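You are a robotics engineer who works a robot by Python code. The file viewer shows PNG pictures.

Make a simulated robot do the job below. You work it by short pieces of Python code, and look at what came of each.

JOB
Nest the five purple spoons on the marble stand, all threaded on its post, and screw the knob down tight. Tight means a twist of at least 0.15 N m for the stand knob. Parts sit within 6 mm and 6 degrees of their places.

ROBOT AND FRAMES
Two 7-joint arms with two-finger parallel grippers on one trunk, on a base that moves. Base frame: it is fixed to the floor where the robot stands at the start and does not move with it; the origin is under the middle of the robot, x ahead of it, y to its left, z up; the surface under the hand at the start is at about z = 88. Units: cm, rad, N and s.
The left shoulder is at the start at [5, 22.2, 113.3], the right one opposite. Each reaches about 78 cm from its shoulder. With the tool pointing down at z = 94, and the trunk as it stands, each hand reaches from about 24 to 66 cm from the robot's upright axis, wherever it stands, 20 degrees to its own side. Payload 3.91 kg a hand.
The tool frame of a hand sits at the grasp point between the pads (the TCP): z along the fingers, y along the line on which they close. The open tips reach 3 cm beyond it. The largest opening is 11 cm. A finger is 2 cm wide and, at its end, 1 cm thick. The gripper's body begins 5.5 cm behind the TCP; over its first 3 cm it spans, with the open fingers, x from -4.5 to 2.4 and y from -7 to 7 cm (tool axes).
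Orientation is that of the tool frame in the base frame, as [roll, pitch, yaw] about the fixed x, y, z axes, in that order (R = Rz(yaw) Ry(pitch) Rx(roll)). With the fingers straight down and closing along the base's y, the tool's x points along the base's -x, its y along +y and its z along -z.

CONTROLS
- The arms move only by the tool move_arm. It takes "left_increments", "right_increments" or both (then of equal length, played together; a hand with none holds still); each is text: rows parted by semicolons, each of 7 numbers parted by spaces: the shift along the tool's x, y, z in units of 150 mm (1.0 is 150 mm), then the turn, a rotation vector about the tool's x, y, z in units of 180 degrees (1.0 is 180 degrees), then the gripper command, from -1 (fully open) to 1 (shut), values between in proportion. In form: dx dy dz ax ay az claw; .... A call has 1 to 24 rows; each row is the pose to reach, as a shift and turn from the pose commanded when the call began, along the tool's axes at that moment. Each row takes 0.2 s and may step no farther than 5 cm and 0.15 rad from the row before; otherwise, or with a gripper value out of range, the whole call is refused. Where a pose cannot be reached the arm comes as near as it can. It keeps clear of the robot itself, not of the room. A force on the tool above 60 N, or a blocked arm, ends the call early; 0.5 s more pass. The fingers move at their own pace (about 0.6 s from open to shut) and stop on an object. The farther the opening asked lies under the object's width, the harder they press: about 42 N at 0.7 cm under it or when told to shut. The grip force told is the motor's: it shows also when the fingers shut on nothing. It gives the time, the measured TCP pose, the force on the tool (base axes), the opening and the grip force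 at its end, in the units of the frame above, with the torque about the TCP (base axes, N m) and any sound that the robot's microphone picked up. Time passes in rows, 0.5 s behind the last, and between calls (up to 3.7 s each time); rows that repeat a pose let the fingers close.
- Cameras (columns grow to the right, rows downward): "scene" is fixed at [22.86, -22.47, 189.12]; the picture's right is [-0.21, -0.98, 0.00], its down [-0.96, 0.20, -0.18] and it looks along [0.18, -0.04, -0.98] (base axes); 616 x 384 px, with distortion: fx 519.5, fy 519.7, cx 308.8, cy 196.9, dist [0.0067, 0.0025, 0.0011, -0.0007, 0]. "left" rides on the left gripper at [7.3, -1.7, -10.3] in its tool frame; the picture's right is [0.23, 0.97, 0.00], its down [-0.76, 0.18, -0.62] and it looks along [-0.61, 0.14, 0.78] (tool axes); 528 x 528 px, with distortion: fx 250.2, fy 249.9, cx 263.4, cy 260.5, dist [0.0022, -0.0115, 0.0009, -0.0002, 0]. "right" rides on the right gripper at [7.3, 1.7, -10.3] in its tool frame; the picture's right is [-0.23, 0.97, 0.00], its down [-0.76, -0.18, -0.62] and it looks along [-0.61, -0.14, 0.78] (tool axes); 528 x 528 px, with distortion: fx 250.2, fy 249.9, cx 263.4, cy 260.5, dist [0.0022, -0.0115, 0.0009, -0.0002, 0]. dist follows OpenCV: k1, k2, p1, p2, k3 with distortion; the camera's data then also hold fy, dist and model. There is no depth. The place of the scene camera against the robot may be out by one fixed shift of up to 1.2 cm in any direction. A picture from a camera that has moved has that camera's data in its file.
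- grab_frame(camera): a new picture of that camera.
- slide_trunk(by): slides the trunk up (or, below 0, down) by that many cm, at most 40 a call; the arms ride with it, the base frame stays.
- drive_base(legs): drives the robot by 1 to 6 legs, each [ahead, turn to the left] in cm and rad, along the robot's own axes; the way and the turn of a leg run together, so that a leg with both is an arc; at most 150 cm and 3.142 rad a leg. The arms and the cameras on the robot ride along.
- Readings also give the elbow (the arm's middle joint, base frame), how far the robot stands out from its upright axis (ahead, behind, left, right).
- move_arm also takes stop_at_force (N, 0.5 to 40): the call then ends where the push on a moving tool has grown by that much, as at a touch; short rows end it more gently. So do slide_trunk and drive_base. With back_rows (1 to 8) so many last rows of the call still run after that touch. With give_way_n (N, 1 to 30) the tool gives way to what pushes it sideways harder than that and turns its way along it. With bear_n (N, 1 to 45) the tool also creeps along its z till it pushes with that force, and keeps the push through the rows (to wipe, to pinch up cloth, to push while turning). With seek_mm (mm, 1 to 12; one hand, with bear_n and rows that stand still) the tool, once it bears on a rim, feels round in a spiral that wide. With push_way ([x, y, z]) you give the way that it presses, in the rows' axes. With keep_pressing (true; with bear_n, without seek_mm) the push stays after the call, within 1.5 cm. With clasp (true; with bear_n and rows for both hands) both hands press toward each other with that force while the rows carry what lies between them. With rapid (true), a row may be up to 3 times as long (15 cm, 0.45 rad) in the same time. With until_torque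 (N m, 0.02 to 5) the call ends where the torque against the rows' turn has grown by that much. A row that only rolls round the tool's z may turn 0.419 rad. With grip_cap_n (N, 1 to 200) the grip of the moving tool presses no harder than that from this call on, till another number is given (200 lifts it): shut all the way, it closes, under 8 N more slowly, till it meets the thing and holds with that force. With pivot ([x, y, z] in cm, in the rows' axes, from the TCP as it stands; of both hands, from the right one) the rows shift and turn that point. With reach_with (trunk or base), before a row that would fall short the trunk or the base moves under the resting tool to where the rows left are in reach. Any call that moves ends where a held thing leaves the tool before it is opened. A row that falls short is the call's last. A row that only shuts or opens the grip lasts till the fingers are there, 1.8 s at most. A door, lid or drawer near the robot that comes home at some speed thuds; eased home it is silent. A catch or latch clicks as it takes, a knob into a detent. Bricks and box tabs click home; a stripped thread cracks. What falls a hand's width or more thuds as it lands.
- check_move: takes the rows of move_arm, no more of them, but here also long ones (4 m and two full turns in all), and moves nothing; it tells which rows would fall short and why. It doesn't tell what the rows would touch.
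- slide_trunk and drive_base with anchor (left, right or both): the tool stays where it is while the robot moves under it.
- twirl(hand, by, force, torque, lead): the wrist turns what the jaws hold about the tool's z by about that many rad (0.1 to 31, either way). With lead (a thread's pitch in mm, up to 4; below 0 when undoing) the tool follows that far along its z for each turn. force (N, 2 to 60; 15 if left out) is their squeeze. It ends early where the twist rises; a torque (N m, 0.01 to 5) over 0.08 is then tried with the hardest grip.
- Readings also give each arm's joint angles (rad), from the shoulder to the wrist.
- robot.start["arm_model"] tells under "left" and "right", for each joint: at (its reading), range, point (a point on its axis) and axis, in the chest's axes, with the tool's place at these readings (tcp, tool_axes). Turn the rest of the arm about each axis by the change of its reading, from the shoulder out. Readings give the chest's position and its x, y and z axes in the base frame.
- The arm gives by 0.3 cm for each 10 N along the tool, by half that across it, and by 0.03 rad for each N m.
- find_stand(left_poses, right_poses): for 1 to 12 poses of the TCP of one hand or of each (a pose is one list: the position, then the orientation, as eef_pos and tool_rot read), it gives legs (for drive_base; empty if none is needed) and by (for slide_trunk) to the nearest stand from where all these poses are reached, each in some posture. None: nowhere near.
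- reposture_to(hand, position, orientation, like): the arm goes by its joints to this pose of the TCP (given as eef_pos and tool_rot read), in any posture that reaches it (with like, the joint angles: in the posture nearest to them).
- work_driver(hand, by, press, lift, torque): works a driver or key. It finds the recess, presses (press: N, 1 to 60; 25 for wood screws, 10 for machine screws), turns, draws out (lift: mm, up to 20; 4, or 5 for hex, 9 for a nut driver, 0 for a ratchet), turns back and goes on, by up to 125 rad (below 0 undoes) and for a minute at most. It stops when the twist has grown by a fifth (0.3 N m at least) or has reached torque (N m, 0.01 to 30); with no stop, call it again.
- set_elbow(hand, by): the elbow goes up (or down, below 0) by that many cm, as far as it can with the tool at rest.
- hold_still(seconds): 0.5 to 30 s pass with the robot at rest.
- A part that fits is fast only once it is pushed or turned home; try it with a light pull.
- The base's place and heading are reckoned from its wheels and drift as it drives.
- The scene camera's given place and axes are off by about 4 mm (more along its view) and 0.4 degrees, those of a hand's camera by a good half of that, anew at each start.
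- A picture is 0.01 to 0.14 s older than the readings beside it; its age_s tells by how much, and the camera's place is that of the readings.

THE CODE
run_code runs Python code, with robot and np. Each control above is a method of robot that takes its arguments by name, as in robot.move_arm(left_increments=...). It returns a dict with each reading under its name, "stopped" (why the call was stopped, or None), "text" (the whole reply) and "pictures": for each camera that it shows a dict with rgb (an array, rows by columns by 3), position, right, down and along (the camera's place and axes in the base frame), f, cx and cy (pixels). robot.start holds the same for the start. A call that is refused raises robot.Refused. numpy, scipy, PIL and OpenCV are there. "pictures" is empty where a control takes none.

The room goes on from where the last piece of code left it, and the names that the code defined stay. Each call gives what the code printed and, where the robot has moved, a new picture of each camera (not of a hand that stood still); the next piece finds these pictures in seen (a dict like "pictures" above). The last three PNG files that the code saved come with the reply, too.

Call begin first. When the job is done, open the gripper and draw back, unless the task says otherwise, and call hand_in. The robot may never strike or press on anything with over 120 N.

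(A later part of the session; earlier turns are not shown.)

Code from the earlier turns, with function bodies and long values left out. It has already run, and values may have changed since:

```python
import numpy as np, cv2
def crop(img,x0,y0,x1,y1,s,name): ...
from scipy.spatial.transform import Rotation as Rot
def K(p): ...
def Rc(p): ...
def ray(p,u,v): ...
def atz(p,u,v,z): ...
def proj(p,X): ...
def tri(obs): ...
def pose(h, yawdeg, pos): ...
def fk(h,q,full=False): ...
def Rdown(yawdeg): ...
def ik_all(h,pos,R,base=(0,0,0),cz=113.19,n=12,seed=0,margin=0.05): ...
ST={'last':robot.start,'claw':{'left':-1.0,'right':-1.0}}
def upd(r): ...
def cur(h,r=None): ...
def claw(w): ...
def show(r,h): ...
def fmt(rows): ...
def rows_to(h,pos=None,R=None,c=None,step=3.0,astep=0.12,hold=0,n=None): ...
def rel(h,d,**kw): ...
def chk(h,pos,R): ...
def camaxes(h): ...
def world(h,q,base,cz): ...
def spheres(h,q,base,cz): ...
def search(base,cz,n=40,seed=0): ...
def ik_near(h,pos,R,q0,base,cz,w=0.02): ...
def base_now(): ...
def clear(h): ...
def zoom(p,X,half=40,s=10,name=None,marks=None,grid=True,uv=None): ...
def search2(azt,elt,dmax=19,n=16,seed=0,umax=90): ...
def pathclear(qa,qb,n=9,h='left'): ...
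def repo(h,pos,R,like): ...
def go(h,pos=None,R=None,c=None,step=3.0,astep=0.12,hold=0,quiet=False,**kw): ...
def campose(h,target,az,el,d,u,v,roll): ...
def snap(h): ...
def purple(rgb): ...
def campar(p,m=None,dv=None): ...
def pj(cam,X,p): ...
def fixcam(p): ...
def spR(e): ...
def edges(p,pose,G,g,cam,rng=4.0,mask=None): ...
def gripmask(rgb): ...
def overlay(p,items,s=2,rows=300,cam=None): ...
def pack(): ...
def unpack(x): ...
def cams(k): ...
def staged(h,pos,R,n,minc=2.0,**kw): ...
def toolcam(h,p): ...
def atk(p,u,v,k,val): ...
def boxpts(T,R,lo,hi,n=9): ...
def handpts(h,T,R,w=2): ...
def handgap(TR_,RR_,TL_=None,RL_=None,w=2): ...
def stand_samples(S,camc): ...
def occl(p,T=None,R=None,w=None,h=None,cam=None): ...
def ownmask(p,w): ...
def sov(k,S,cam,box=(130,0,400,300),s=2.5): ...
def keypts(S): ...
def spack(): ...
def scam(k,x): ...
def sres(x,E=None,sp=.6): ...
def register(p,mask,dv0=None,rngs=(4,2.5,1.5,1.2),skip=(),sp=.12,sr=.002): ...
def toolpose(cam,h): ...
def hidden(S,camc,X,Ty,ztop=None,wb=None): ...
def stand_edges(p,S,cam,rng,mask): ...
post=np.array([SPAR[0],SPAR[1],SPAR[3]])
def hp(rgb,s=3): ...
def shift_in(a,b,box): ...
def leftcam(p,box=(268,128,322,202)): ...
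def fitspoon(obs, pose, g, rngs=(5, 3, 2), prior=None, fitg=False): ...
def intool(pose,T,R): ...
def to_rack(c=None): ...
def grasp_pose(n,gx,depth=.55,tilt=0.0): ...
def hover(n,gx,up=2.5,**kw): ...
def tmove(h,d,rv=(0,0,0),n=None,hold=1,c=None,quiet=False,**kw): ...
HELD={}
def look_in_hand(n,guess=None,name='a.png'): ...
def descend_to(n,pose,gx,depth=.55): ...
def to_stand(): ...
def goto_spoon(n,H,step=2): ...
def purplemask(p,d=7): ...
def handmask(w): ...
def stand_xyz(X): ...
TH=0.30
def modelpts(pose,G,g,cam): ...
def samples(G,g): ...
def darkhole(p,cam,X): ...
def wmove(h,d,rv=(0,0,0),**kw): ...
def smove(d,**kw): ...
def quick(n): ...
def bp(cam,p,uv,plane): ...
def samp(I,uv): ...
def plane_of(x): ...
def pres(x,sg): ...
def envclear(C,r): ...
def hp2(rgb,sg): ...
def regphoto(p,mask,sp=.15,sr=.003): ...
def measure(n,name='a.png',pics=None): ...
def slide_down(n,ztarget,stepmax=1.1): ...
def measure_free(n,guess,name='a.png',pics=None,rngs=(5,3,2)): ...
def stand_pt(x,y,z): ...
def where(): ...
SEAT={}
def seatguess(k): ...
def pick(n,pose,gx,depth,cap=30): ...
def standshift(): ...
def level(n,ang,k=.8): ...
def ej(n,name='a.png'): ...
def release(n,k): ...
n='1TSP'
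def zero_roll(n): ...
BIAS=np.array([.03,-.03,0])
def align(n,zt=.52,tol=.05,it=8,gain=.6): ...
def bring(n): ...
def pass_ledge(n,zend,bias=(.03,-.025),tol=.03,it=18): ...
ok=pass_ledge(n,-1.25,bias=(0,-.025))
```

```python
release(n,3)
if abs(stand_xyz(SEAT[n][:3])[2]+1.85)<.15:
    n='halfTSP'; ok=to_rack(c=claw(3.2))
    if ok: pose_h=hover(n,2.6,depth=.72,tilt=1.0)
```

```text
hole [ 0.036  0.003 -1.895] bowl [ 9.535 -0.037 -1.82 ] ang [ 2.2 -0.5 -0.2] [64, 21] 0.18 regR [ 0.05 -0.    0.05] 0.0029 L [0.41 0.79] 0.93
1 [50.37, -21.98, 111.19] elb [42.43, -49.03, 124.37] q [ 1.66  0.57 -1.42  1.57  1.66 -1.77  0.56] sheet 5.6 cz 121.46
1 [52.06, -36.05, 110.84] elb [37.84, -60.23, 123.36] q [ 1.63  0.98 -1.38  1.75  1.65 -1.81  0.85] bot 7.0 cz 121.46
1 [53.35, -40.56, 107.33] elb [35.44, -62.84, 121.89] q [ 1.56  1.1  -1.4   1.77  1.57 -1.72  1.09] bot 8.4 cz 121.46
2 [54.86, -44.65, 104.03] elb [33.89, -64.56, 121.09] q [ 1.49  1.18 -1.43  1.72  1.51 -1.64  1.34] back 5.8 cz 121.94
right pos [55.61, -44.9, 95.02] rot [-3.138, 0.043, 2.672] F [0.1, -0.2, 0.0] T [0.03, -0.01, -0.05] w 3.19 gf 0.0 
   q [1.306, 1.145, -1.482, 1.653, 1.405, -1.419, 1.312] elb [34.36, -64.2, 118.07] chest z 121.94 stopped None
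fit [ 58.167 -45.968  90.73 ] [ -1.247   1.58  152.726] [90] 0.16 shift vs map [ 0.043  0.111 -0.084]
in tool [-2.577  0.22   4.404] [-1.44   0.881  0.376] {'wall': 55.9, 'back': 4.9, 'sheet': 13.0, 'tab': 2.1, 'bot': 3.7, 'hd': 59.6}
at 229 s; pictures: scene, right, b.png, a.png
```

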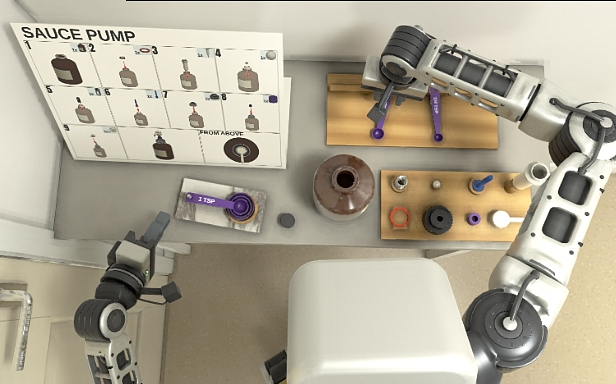

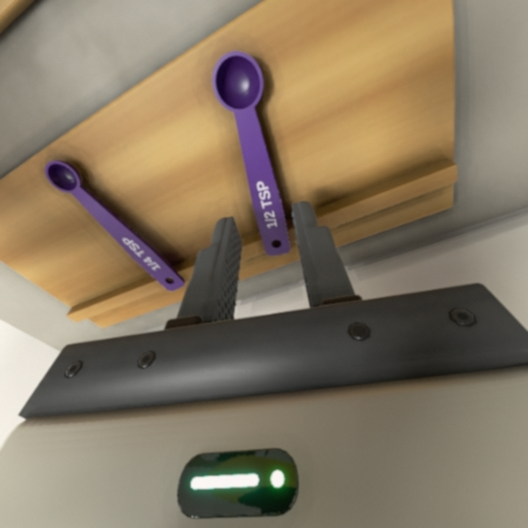

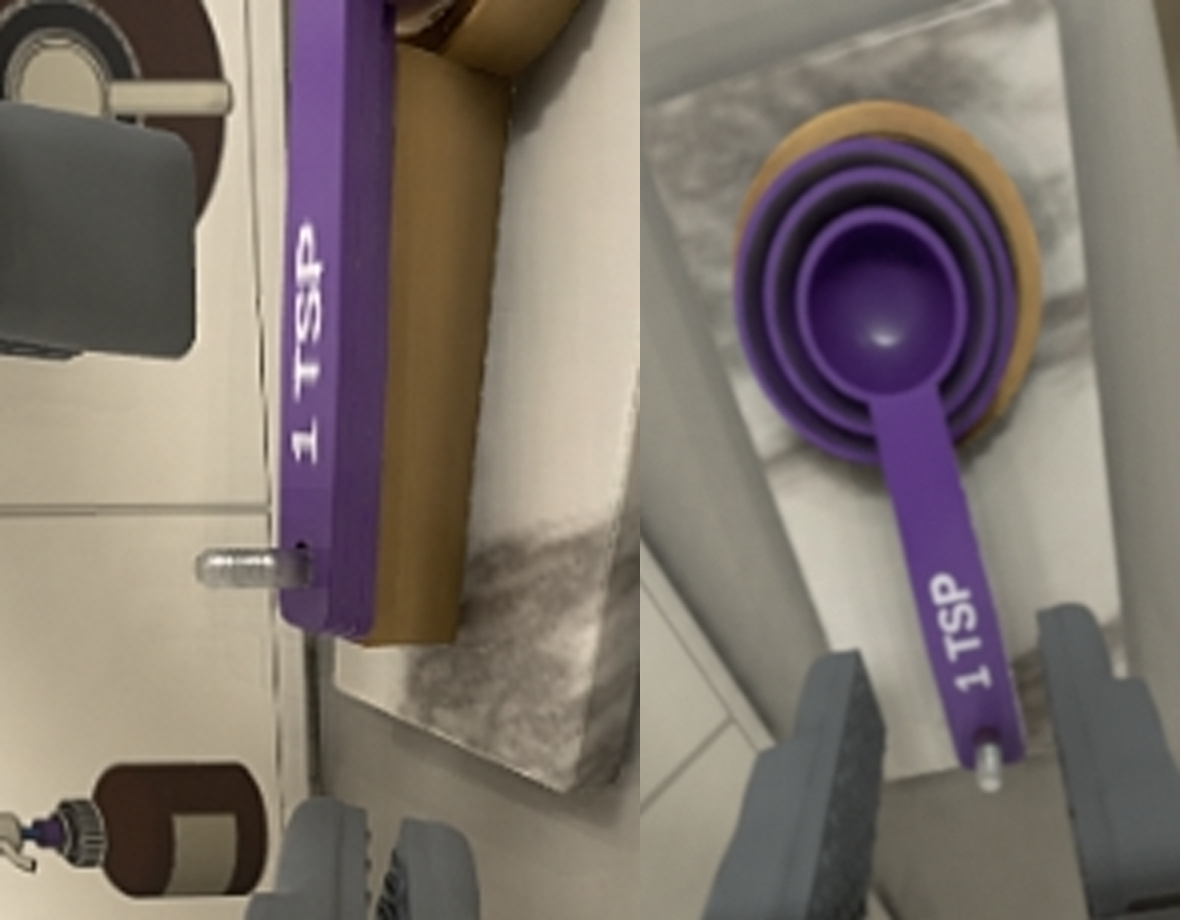

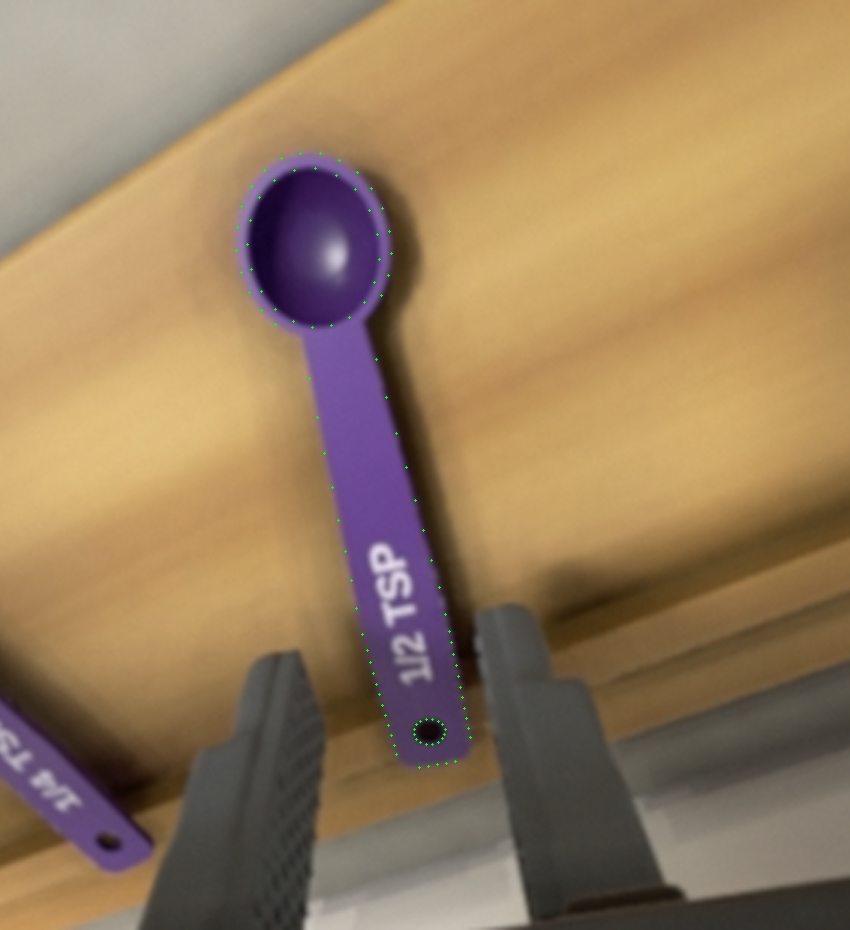

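```python
ok=pick(n,pose_h,2.6,.72); print(ok,clear('right'))
if ok: ok=bring(n); print(ok,HELD[n][0])
```

```text
in tool [-2.535 -0.028  1.666] [-0.351  0.637  0.143] [72] 0.14
grip error [ 0.065 -0.071 -0.143]
in tool [-2.516  0.097  1.765] [0.213 0.489 0.095] [77] 0.15
grip error [ 0.084  0.051 -0.037]
in tool [-2.515  0.025  1.819] [1.646 0.533 0.356] [58] 0.12
right pos [55.9, -45.09, 95.45] rot [-3.139, 0.045, 2.67] F [0.4, 0.4, 0.1] T [-0.01, -0.03, -0.02] w 1.7 gf 25.1 
   q [1.372, 1.148, -1.539, 1.653, 1.433, -1.419, 1.311] elb [34.14, -64.17, 118.66] chest z 121.53 stopped None
in tool [-2.515  0.055  1.876] [3.356 0.485 0.103] [69] 0.18
True {'wall': 55.8, 'back': 4.7, 'sheet': 12.9, 'tab': 2.6, 'bot': 4.1, 'hd': 59.6}
stand px shift [0.44 0.63] sheet [0.34 0.42]
1 [51.89, -39.94, 112.0] elb [36.18, -62.69, 123.51] q [ 1.67  1.08 -1.38  1.78  1.67 -1.83  0.95] bot 9.0 cz 121.44
1 [50.86, -21.93, 112.09] elb [42.09, -48.29, 124.28] q [ 1.65  0.55 -1.38  1.55  1.64 -1.81  0.54] sheet 5.8 cz 121.96
1 [43.39, -8.06, 105.04] elb [42.17, -36.74, 121.38] q [ 1.58  0.16 -1.48  1.43  1.56 -1.66  0.44] sheet 11.5 cz 121.14
hand gap 3.0
right pos [44.38, -6.4, 97.31] rot [3.14, 0.009, -1.989] F [0.0, 0.2, 0.3] T [-0.01, 0.0, -0.02] w 1.7 gf 25.3 
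   q [1.443, 0.099, -1.555, 1.311, 1.447, -1.532, 0.38] elb [41.13, -35.27, 117.67] chest z 121.16 stopped None
{'wall': 22.4, 'back': 20.0, 'sheet': 7.4, 'tab': 4.3, 'bot': 7.4, 'hd': 21.9}
HOLE [-0.091  0.175  0.778] left-only [-0.078  0.784] ang [-1.   0.1 -0.2] | regR [ 0.02  0.01 -0.01] [ 0.02 -0.1   0.07] 7528 0.0046 L [0.43 0.6 ] 0.94 fit [48, 21] 0.27
cmd [ 0.072 -0.123 -0.206] [1.0, 0.2, 0.4]
HOLE [-0.054  0.079  0.57 ] left-only [-0.043  0.584] ang [-1.1 -0.  -0.3] | regR [-0.    0.08 -0.  ] [ 0.04 -0.15  0.08] 7575 0.0047 L [0.43 0.75] 0.93 fit [49, 20] 0.27
cmd [ 0.05  -0.065 -0.   ] [-0.6, -0.2, -1.0]
HOLE [ 0.043 -0.044  0.58 ] left-only [0.066 0.598] ang [-1.1 -0.  -0.2] | regR [ 0.14  0.18 -0.11] [ 0.02 -0.03  0.01] 7817 0.0047 L [0.4  0.72] 0.92 fit [49, 15] 0.24
True [-2.509  0.059  1.817]
at 243 s; pictures: scene, right, b.png, a.png
```

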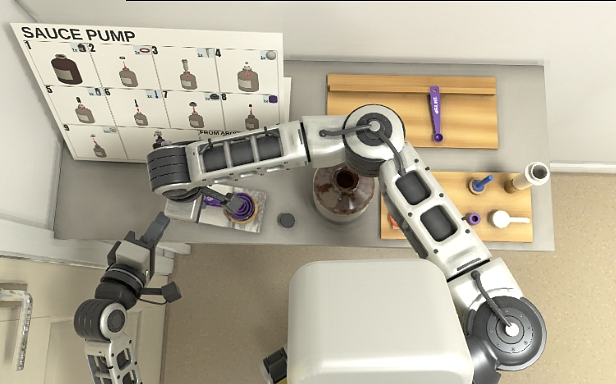

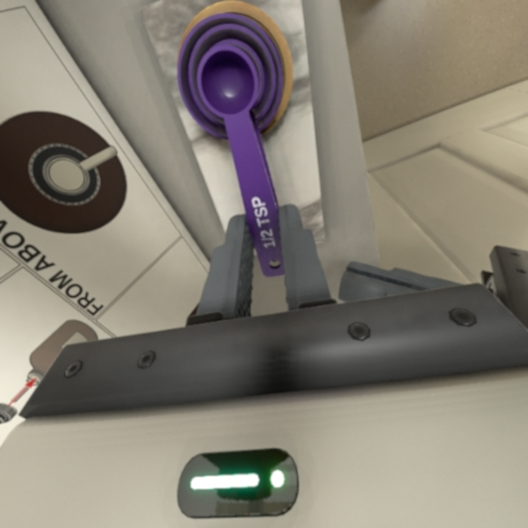

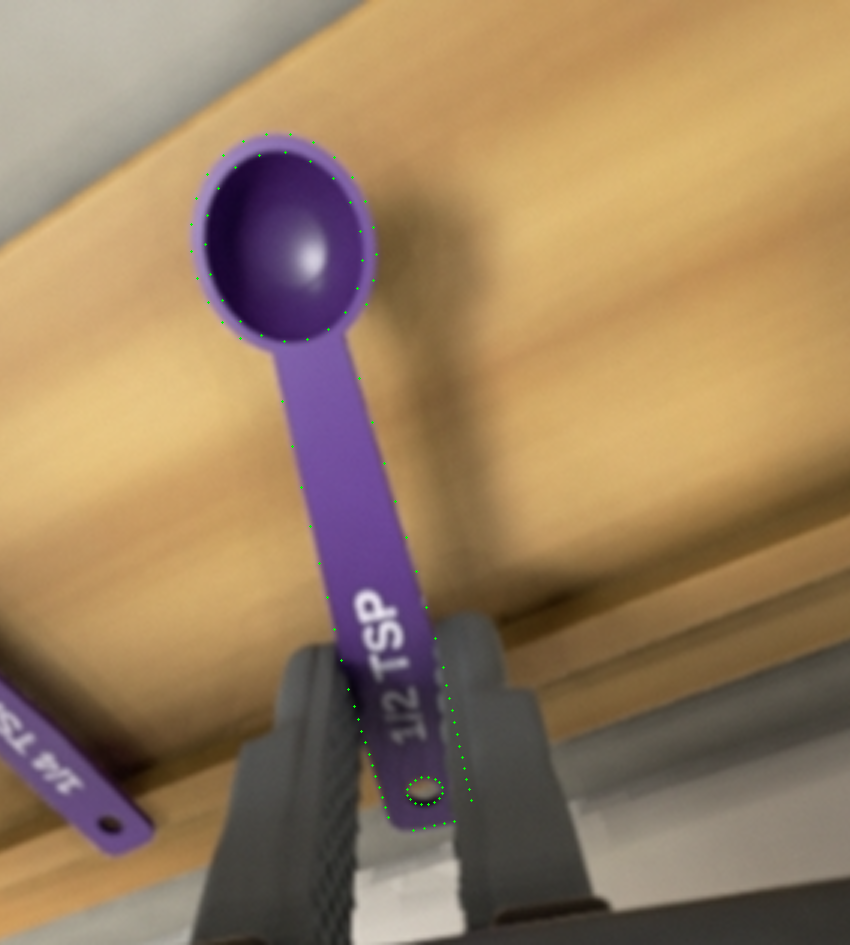

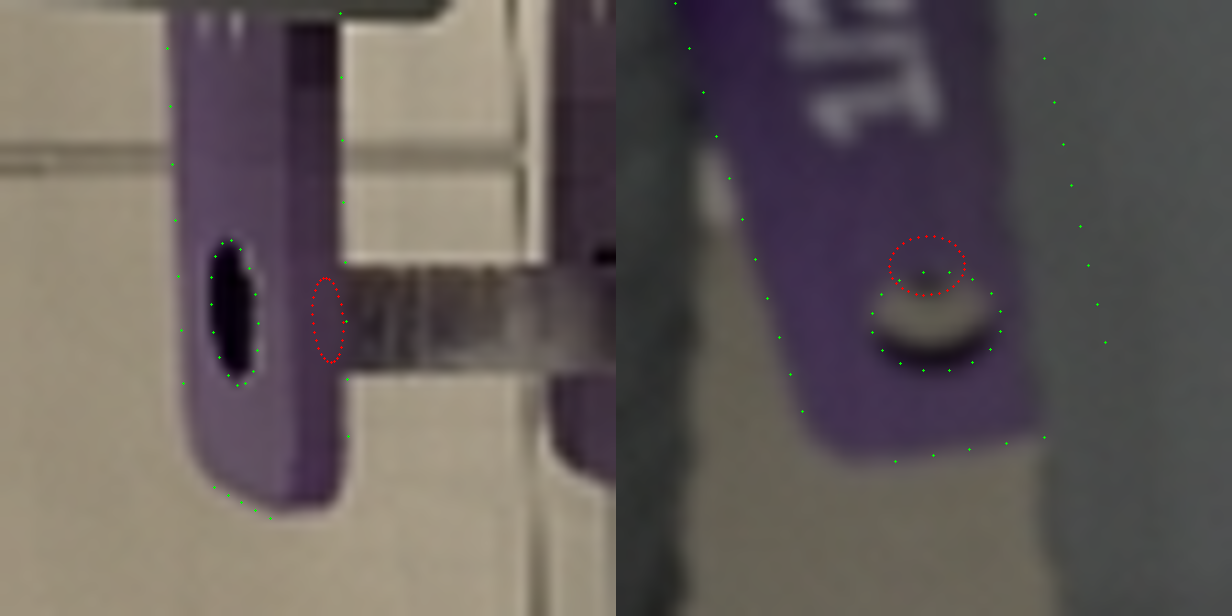

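```python
r=smove([-.02,0,-.65],n=6,hold=1,stop_at_force=3,quiet=True); print(r['right_wrist_force']); e=ej(n)
ok=False
if e[2]<.1 and not r['stopped']: ok=pass_ledge(n,-1.12,bias=(0,-.025))
print(ok); crop(ST['meas']['pL']['rgb'],170,0,330,210,4,'b.png')
```

```text
[0.1, 0.8, -0.2]
HOLE [-0.043  0.033 -0.064] left-only [-0.07  -0.008] ang [-1.1 -0.2 -0.3] | regR [-0.02  0.07 -0.13] [-0.08 -0.12  0.  ] 7400 0.0053 L [0.44 0.71] 0.88 fit [46, 21] 0.22
      held [-2.508  0.05   1.816] pitch in tool 0.6
cmd [ 0.026 -0.035 -0.656] F [0.1, 0.0, 0.7] w 1.7
HOLE [ 0.046  0.038 -0.693] left-only [ 0.231 -0.708] ang [-1.9 -0.3 -0.3] | regR [ 0.01  0.15 -0.02] [ 0.08 -0.18  0.09] 7300 0.0058 L [0.58 0.74] 0.84 fit [41, 14] 0.21
      held [-2.511  0.06   1.803] pitch in tool 0.6
cmd [-0.027 -0.038  0.   ] F [0.1, -0.2, 0.2] w 1.7
HOLE [ 0.05   0.047 -0.685] left-only [ 0.242 -0.698] ang [-1.8 -0.2 -0.3] | regR [ 0.02  0.14 -0.02] [ 0.08 -0.12  0.12] 7343 0.0058 L [0.6  0.77] 0.84 fit [41, 17] 0.21
      held [-2.51   0.051  1.811] pitch in tool 0.5
cmd [-0.03  -0.043  0.   ] F [-0.1, 0.6, -0.9] w 1.7
HOLE [-0.037 -0.076 -0.73 ] left-only [ 0.022 -0.816] ang [-1.7 -0.4 -0.3] | regR [ 0.04  0.06 -0.09] [ 0.01 -0.22 -0.05] 7251 0.0057 L [0.34 0.73] 0.85 fit [43, 15] 0.17
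      held [-2.514  0.051  1.82 ] pitch in tool 0.8
cmd [0.022 0.031 0.   ] F [0.5, -0.2, -0.7] w 1.7
HOLE [-0.024 -0.088 -0.688] left-only [ 0.021 -0.781] ang [-1.3 -0.3 -0.3] | regR [ 0.03  0.04 -0.1 ] [-0.03 -0.21 -0.07] 7271 0.0057 L [0.66 0.75] 0.84 fit [44, 15] 0.22
      held [-2.512  0.052  1.807] pitch in tool 0.6
cmd [0.014 0.038 0.   ] F [0.2, -0.3, -0.2] w 1.7
HOLE [ 0.054  0.045 -0.681] left-only [ 0.225 -0.706] ang [-1.5 -0.2 -0.3] | regR [ 0.03 -0.    0.  ] [ 0.02 -0.14  0.09] 7300 0.0058 L [0.63 0.75] 0.84 fit [38, 19] 0.18
      held [-2.51   0.051  1.813] pitch in tool 0.5
cmd [-0.033 -0.042  0.   ] F [-0.6, 0.8, -0.6] w 1.7
HOLE [-0.052  0.035 -0.683] left-only [-0.015 -0.805] ang [-2.1 -0.2 -0.3] | regR [-0.06  0.21  0.06] [ 0.06 -0.24  0.06] 7214 0.0059 L [0.54 0.7 ] 0.85 fit [40, 17] 0.23
      held [-2.511  0.053  1.788] pitch in tool 0.5
cmd [ 0.031 -0.036  0.   ] F [-0.6, -0.8, 0.1] w 1.7
HOLE [-0.05   0.021 -0.692] left-only [-0.013 -0.787] ang [-1.7 -0.3 -0.3] | regR [-0.05  0.21  0.06] [ 0.08 -0.23  0.07] 7225 0.0059 L [0.57 0.73] 0.84 fit [44, 15] 0.2
      held [-2.51   0.052  1.798] pitch in tool 0.5
cmd [ 0.03  -0.027  0.   ] F [-0.2, 0.0, 0.3] w 1.7
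HOLE [-0.021 -0.083 -0.682] left-only [ 0.112 -0.681] ang [-1.4 -0.2 -0.2] | regR [-0.07  0.04 -0.04] [ 0.02 -0.08 -0.04] 7282 0.0057 L [0.59 0.75] 0.83 fit [41, 19] 0.24
      held [-2.51   0.058  1.796] pitch in tool 0.5
cmd [0.013 0.035 0.   ] F [0.2, 0.9, -0.2] w 1.7
HOLE [-0.022 -0.089 -0.691] left-only [ 0.03 -0.78] ang [-1.6 -0.2 -0.2] | regR [-0.07  0.03 -0.03] [ 0.01 -0.04 -0.03] 7266 0.0057 L [0.6  0.73] 0.83 fit [42, 16] 0.21
      held [-2.511  0.053  1.807] pitch in tool 0.5
cmd [0.013 0.039 0.   ] F [-0.7, 0.4, 0.7] w 1.7
HOLE [-0.025 -0.088 -0.701] left-only [ 0.03  -0.778] ang [-1.2 -0.3 -0.3] | regR [-0.08  0.04 -0.04] [ 0.01 -0.07 -0.05] 7266 0.0057 L [0.58 0.77] 0.83 fit [42, 14] 0.24
      held [-2.511  0.053  1.815] pitch in tool 0.7
cmd [0.015 0.038 0.   ] F [-0.1, 0.1, 0.8] w 1.7
HOLE [ 0.049  0.039 -0.69 ] left-only [ 0.237 -0.705] ang [-1.7 -0.2 -0.3] | regR [-0.    0.12  0.08] [ 0.08 -0.18 -0.02] 7300 0.0057 L [0.59 0.81] 0.84 fit [39, 14] 0.22
      held [-2.511  0.052  1.805] pitch in tool 0.5
cmd [-0.029 -0.038  0.   ] F [0.1, 0.2, -0.4] w 1.7
HOLE [ 0.005 -0.025 -0.688] left-only [ 0.274 -0.684] ang [-2.1 -0.2 -0.3] | regR [ 0.09  0.2  -0.07] [ 0.16 -0.32  0.01] 7301 0.0058 L [0.59 0.79] 0.84 fit [42, 16] 0.25
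      held [-2.51   0.057  1.786] pitch in tool 0.5
cmd [ 0.    0.   -0.17] F [-0.6, 0.0, 0.2] w 1.7
HOLE [ 0.016 -0.024 -0.821] left-only [ 0.167 -0.889] ang [-1.1  0.1 -0.2] | regR [0.03 0.06 0.07] [ 0.11 -0.05  0.  ] 7257 0.0058 L [0.58 0.76] 0.84 fit [40, 14] 0.19
      held [-2.511  0.066  1.788] pitch in tool 0.2
cmd [ 0.    0.   -0.17] F [-0.4, -0.5, 0.6] w 1.7
HOLE [ 0.007 -0.019 -1.083] left-only [ 0.189 -1.153] ang [-1.5 -0.1 -0.2] | regR [ 0.02  0.15 -0.02] [ 0.15 -0.17  0.02] 7103 0.006 L [0.63 0.78] 0.83 fit [41, 13] 0.2
      held [-2.512  0.061  1.783] pitch in tool 0.3
True
at 254 s; pictures: scene, right, a.png, b.png
```

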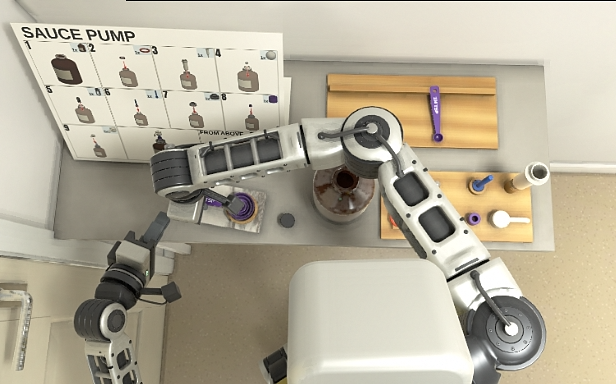

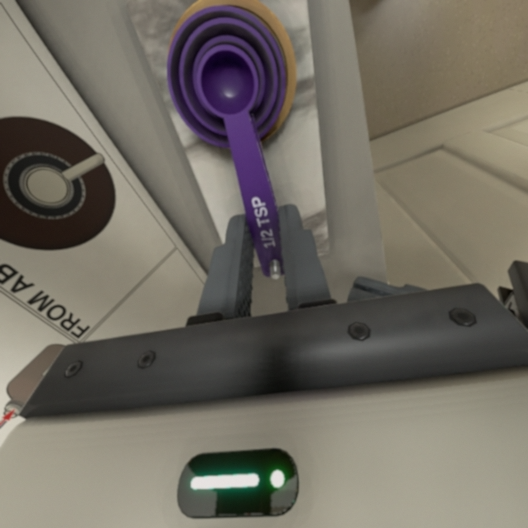

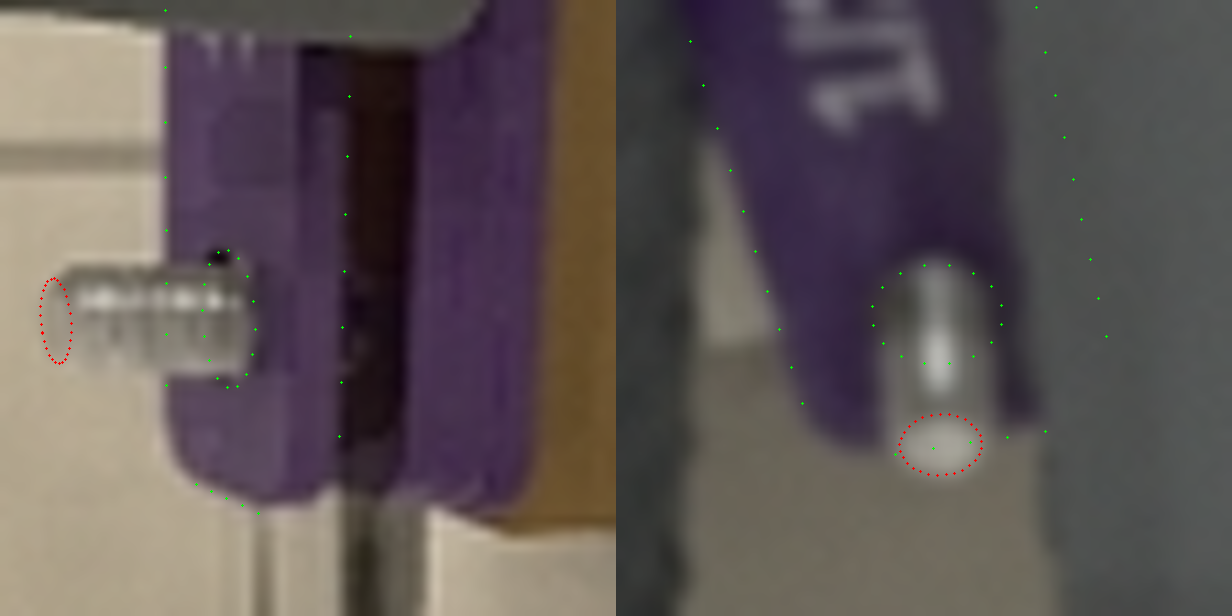

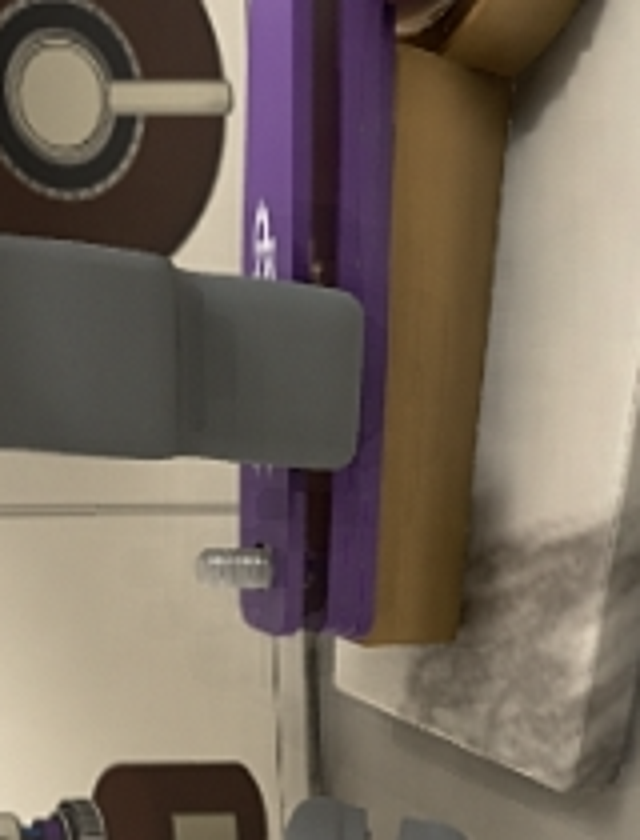

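```python
release(n,4)
if abs(stand_xyz(SEAT[n][:3])[2]+1.56)<.15:
    n='qTSP'; ok=to_rack(c=claw(3.2))
    if ok: pose_h=hover(n,2.3,depth=.58,tilt=.8)
```

```text
hole [ 0.016 -0.015 -1.606] bowl [ 9.516 -0.047 -1.567] ang [ 3.  -0.2 -0.2] [57, 18] 0.14 regR [-0.04  0.11  0.05] 0.003 L [0.34 0.6 ] 0.93
1 [49.86, -21.88, 111.04] elb [42.75, -49.35, 123.8] q [ 1.64  0.57 -1.4   1.6   1.64 -1.78  0.58] sheet 5.9 cz 121.49
1 [52.26, -35.86, 111.07] elb [38.03, -59.95, 123.09] q [ 1.63  0.97 -1.37  1.74  1.65 -1.81  0.84] bot 7.1 cz 121.65
1 [52.22, -45.17, 107.41] elb [32.7, -66.3, 121.62] q [ 1.53  1.25 -1.37  1.82  1.58 -1.72  0.86] back 8.1 cz 121.65
2 [51.88, -54.65, 103.93] elb [26.94, -69.93, 121.27] q [ 1.43  1.48 -1.38  1.8   1.54 -1.6   0.83] back 7.2 cz 121.65
right pos [53.43, -54.3, 95.32] rot [-3.14, 0.05, 2.952] F [0.0, -0.2, 0.1] T [0.0, -0.02, 0.01] w 3.2 gf 0.1 
   q [1.264, 1.407, -1.464, 1.709, 1.454, -1.349, 0.829] elb [28.24, -69.08, 119.88] chest z 121.65 stopped None
fit [ 55.485 -54.972  90.822] [ -1.376   2.71  168.892] [97] 0.16 shift vs map [-0.036 -0.133 -0.001]
in tool [-1.917 -0.265  4.6  ] [-1.455  0.152  0.246] {'wall': 65.2, 'back': 5.8, 'sheet': 22.3, 'tab': 2.3, 'bot': 11.5, 'hd': 69.8}
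at 265 s; pictures: scene, right, b.png, a.png
```

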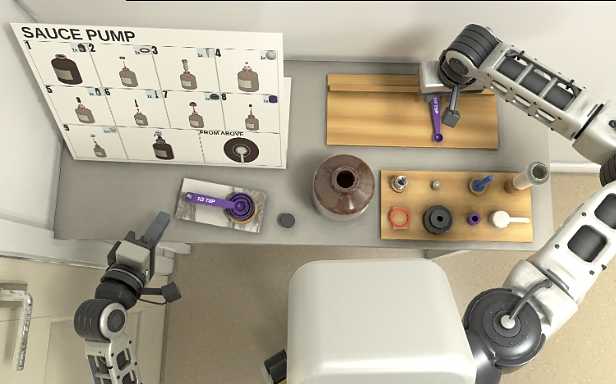

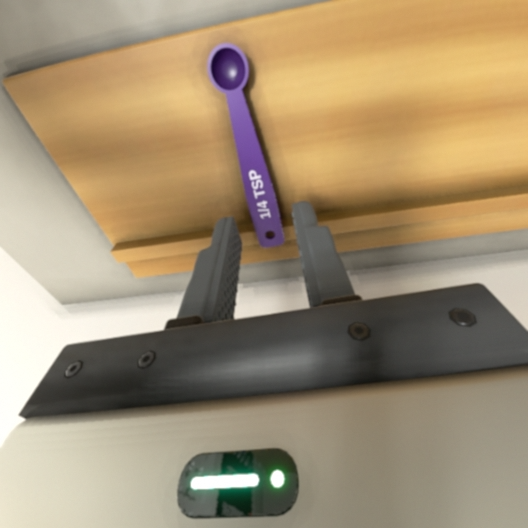

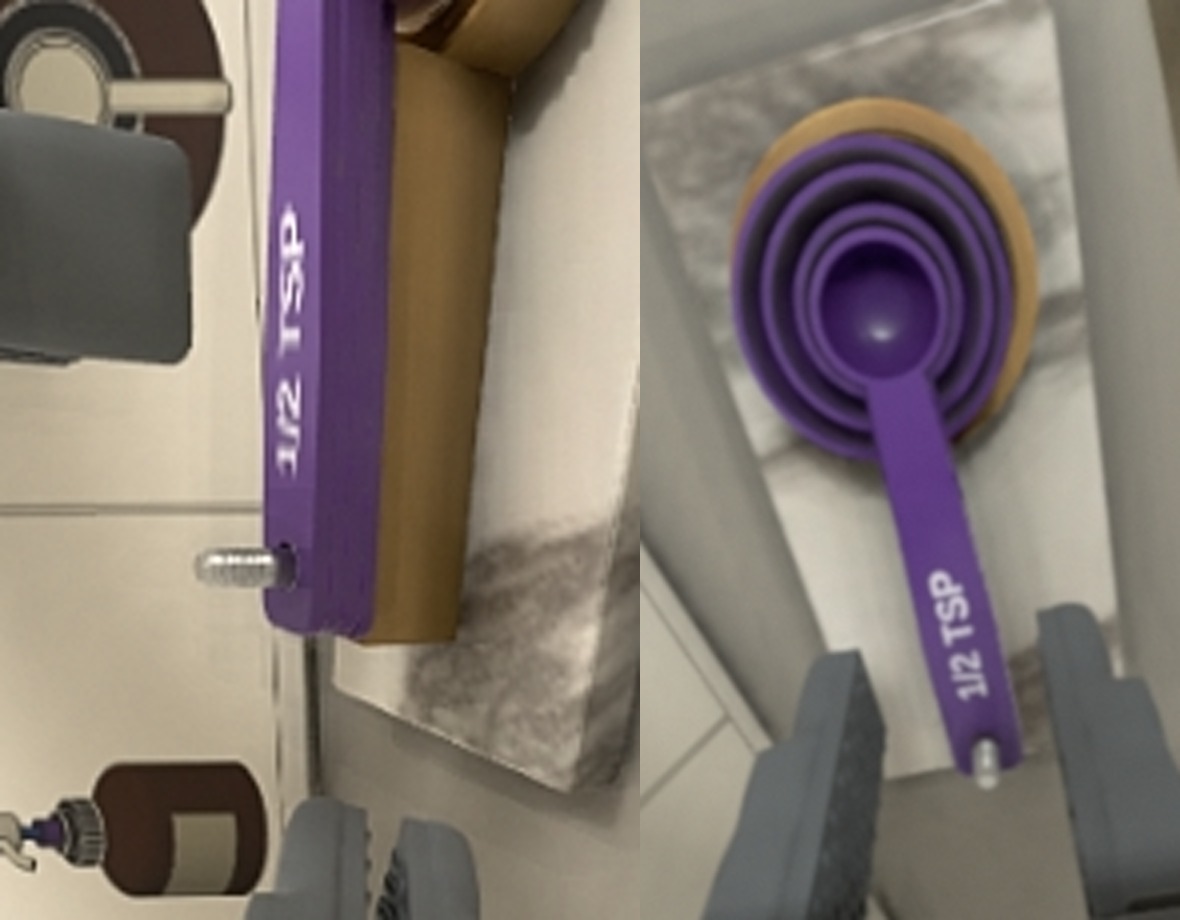

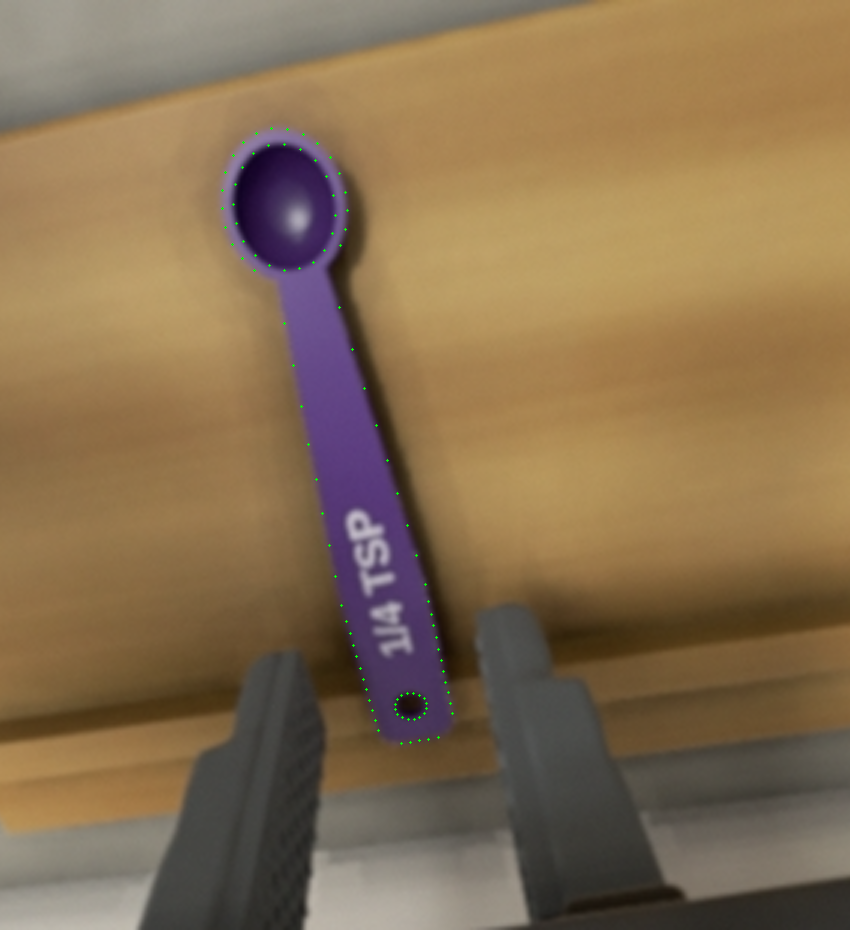

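```python
ok=pick(n,pose_h,2.5,.62); print(ok,clear('right'))
BIAS=np.array([0,-.025,0])
if ok: ok=bring(n); print(ok,HELD[n][0])
```

```text
in tool [-2.499  0.028  1.779] [-0.522 -0.052  0.087] [86] 0.17
grip error [ 0.001 -0.019 -0.099]
in tool [-2.497  0.039  1.778] [-1.2   -0.008  0.074] [59] 0.13
right pos [53.03, -54.4, 95.59] rot [-3.139, 0.052, 2.945] F [0.2, 0.1, -0.1] T [-0.02, -0.04, 0.0] w 1.68 gf 24.9 
   q [1.248, 1.421, -1.443, 1.728, 1.454, -1.358, 0.84] elb [28.34, -69.23, 119.92] chest z 121.65 stopped None
in tool [-2.496  0.07   1.832] [ 0.086 -0.186 -0.203] [68] 0.16
True {'wall': 65.4, 'back': 6.3, 'sheet': 22.5, 'tab': 2.5, 'bot': 11.5, 'hd': 69.8}
stand px shift [0.47 0.66] sheet [0.31 0.46]
1 [51.95, -40.09, 112.08] elb [36.01, -62.42, 121.96] q [ 1.52  1.07 -1.21  1.77  1.62 -1.89  0.93] back 8.9 cz 122.13
1 [51.11, -21.91, 111.97] elb [42.61, -48.43, 124.08] q [ 1.63  0.55 -1.36  1.55  1.61 -1.82  0.54] sheet 5.5 cz 121.78
1 [43.75, -8.09, 104.85] elb [42.07, -36.83, 120.73] q [ 1.52  0.16 -1.44  1.42  1.5  -1.68  0.43] bot 10.8 cz 122.03
hand gap 3.1
right pos [44.11, -6.6, 97.46] rot [3.14, -0.001, -1.992] F [0.1, 0.1, 0.7] T [-0.01, 0.0, 0.03] w 1.68 gf 24.9 
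   q [1.408, 0.099, -1.531, 1.319, 1.41, -1.553, 0.391] elb [41.06, -35.42, 117.28] chest z 121.96 stopped None
{'wall': 22.5, 'back': 20.2, 'sheet': 7.7, 'tab': 4.4, 'bot': 7.2, 'hd': 21.8}
HOLE [ 0.268 -0.158  0.951] left-only [0.273 0.957] ang [-0.3  0.5  0. ] | regR [-0.09 -0.    0.04] [ 0.03 -0.    0.02] 8452 0.004 L [0.34 0.76] 0.93 fit [49, 18] 0.3
cmd [-0.161  0.08  -0.345] [-0.1, 0.7, -0.3]
HOLE [ 0.055 -0.105  0.593] left-only [0.073 0.614] ang [-0.2  0.4 -0.1] | regR [ 0.13  0.12 -0.03] [-0.02 -0.08  0.02] 8056 0.0045 L [0.39 0.79] 0.92 fit [46, 17] 0.28
cmd [-0.033  0.048 -0.   ] [0.0, -0.1, -0.6]
HOLE [ 0.029 -0.014  0.598] left-only [0.05  0.602] ang [-0.5  0.6 -0. ] | regR [0.   0.06 0.09] [ 0.05 -0.09  0.06] 7911 0.0044 L [0.47 0.8 ] 0.92 fit [45, 15] 0.29
True [-2.494  0.081  1.826]
at 279 s; pictures: scene, right, b.png, a.png
```

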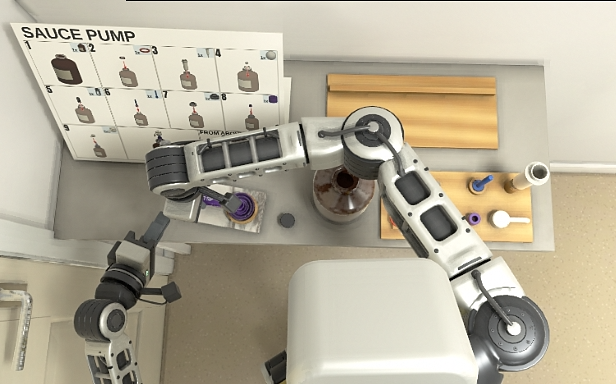

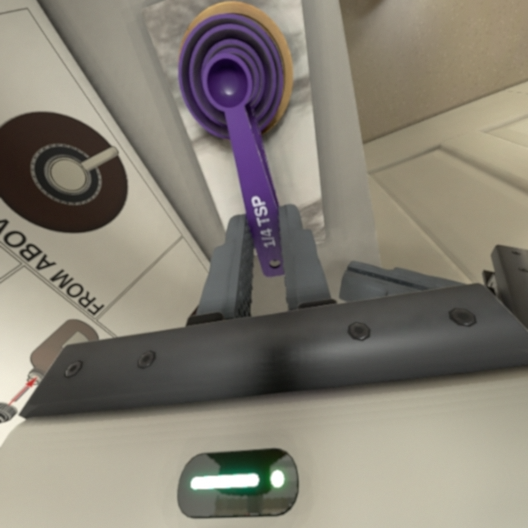

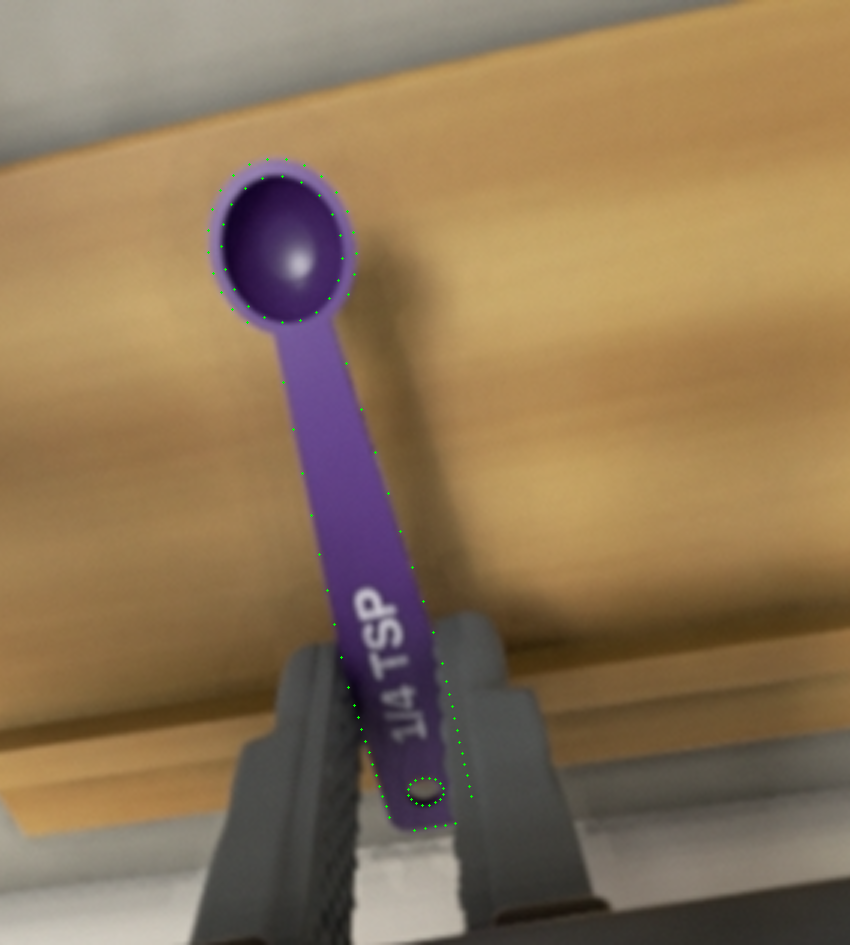

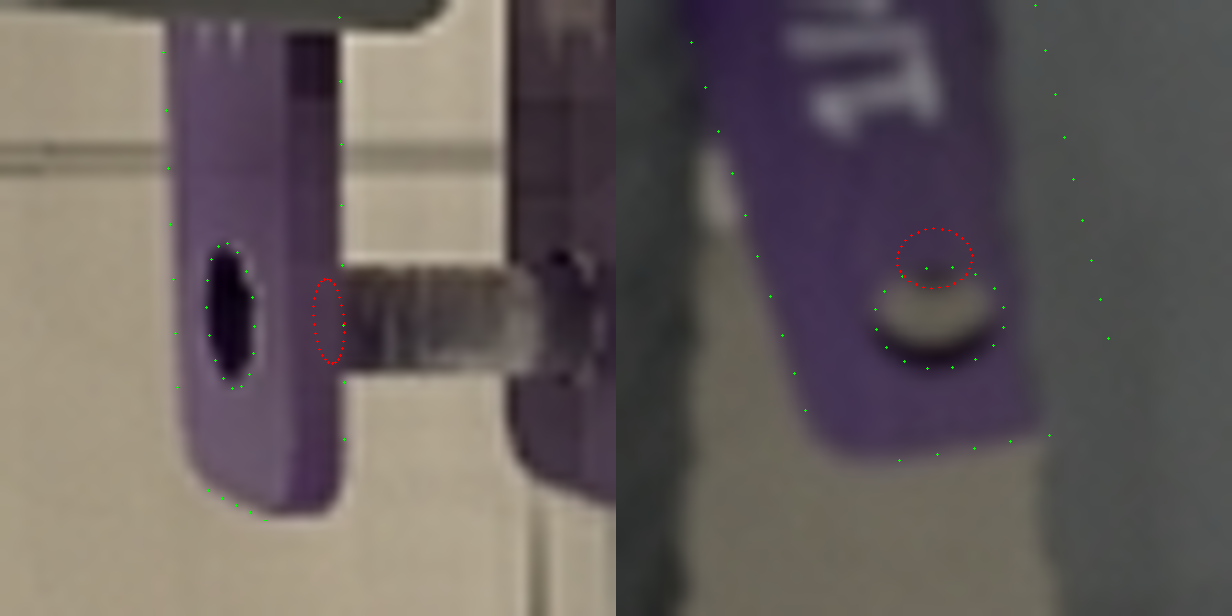

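```python
r=smove([-.01,-.01,-.65],n=6,hold=1,stop_at_force=3,quiet=True); print(r['right_wrist_force']); e=ej(n)
ok=False
if e[2]<.1 and not r['stopped']: ok=pass_ledge(n,-1.0,bias=(0,-.03),it=16)
print(ok); crop(ST['meas']['pL']['rgb'],170,0,330,210,4,'b.png')
```

```text
[-0.4, -0.9, -0.6]
HOLE [-0.072 -0.004  0.002] left-only [-0.118  0.083] ang [-0.2  0.1 -0.1] | regR [ 0.06  0.04 -0.03] [-0.06 -0.14  0.07] 7550 0.0051 L [0.48 0.79] 0.89 fit [47, 27] 0.27
      held [-2.493  0.071  1.846] pitch in tool -0.3
cmd [ 0.043 -0.016 -0.722] F [0.3, -0.7, 0.7] w 1.68
HOLE [-0.04  -0.089 -0.727] left-only [-0.155 -0.758] ang [-0.3  0.4 -0.2] | regR [-0.04  0.09 -0.02] [ 0.04 -0.25 -0.05] 7348 0.0057 L [0.52 0.74] 0.85 fit [39, 18] 0.25
      held [-2.495  0.07   1.8  ] pitch in tool -0.6
cmd [0.024 0.036 0.   ] F [0.1, 1.2, 0.7] w 1.68
HOLE [-0.027 -0.078 -0.745] left-only [-0.054 -0.777] ang [ 0.1  0.2 -0.2] | regR [-0.04  0.08 -0.01] [ 0.07 -0.24 -0.05] 7350 0.0056 L [0.56 0.77] 0.84 fit [35, 14] 0.23
      held [-2.495  0.07   1.823] pitch in tool -0.4
cmd [0.016 0.029 0.   ] F [-0.1, -0.4, -0.9] w 1.68
HOLE [ 0.039  0.041 -0.744] left-only [ 0.263 -0.727] ang [ 0.4  0.1 -0.2] | regR [ 0.03  0.03 -0.04] [ 0.14 -0.24  0.02] 7372 0.0056 L [0.52 0.72] 0.85 fit [38, 12] 0.26
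      held [-2.495  0.075  1.835] pitch in tool -0.3
cmd [-0.024 -0.043  0.   ] F [1.0, 0.0, -0.6] w 1.68
HOLE [ 0.024 -0.071 -0.737] left-only [ 0.197 -0.755] ang [ 0.1  0.2 -0.2] | regR [-0.08  0.04 -0.03] [ 0.02 -0.16  0.02] 7441 0.0057 L [0.54 0.79] 0.84 fit [38, 14] 0.26
      held [-2.495  0.067  1.83 ] pitch in tool -0.4
cmd [-0.015  0.025  0.   ] F [0.1, 0.0, -0.1] w 1.68
HOLE [ 0.013 -0.023 -0.747] left-only [ 0.19  -0.795] ang [-0.2  0.2 -0.1] | regR [-0.    0.03  0.02] [ 0.1  -0.18  0.  ] 7386 0.0057 L [0.59 0.79] 0.85 fit [35, 14] 0.24
      held [-2.494  0.074  1.816] pitch in tool -0.5
cmd [ 0.    0.   -0.17] F [-0.1, 0.2, 0.2] w 1.68
HOLE [ 0.019  0.008 -0.83 ] left-only [ 0.185 -0.899] ang [-0.2  0.4 -0.1] | regR [0.   0.05 0.01] [-0.04 -0.17 -0.01] 7298 0.0057 L [0.57 0.8 ] 0.84 fit [40, 16] 0.24
      held [-2.494  0.076  1.803] pitch in tool -0.5
cmd [-0.011 -0.023  0.   ] F [0.8, -1.7, -0.3] w 1.68
HOLE [ 0.032 -0.084 -0.962] left-only [ 0.292 -0.933] ang [ 0.   0.4 -0.2] | regR [-0.13 -0.01 -0.02] [-0.06 -0.13 -0.06] 7317 0.006 L [0.54 0.8 ] 0.84 fit [39, 10] 0.28
      held [-2.495  0.065  1.824] pitch in tool -0.5
True
at 287 s; pictures: scene, right, a.png, b.png
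```

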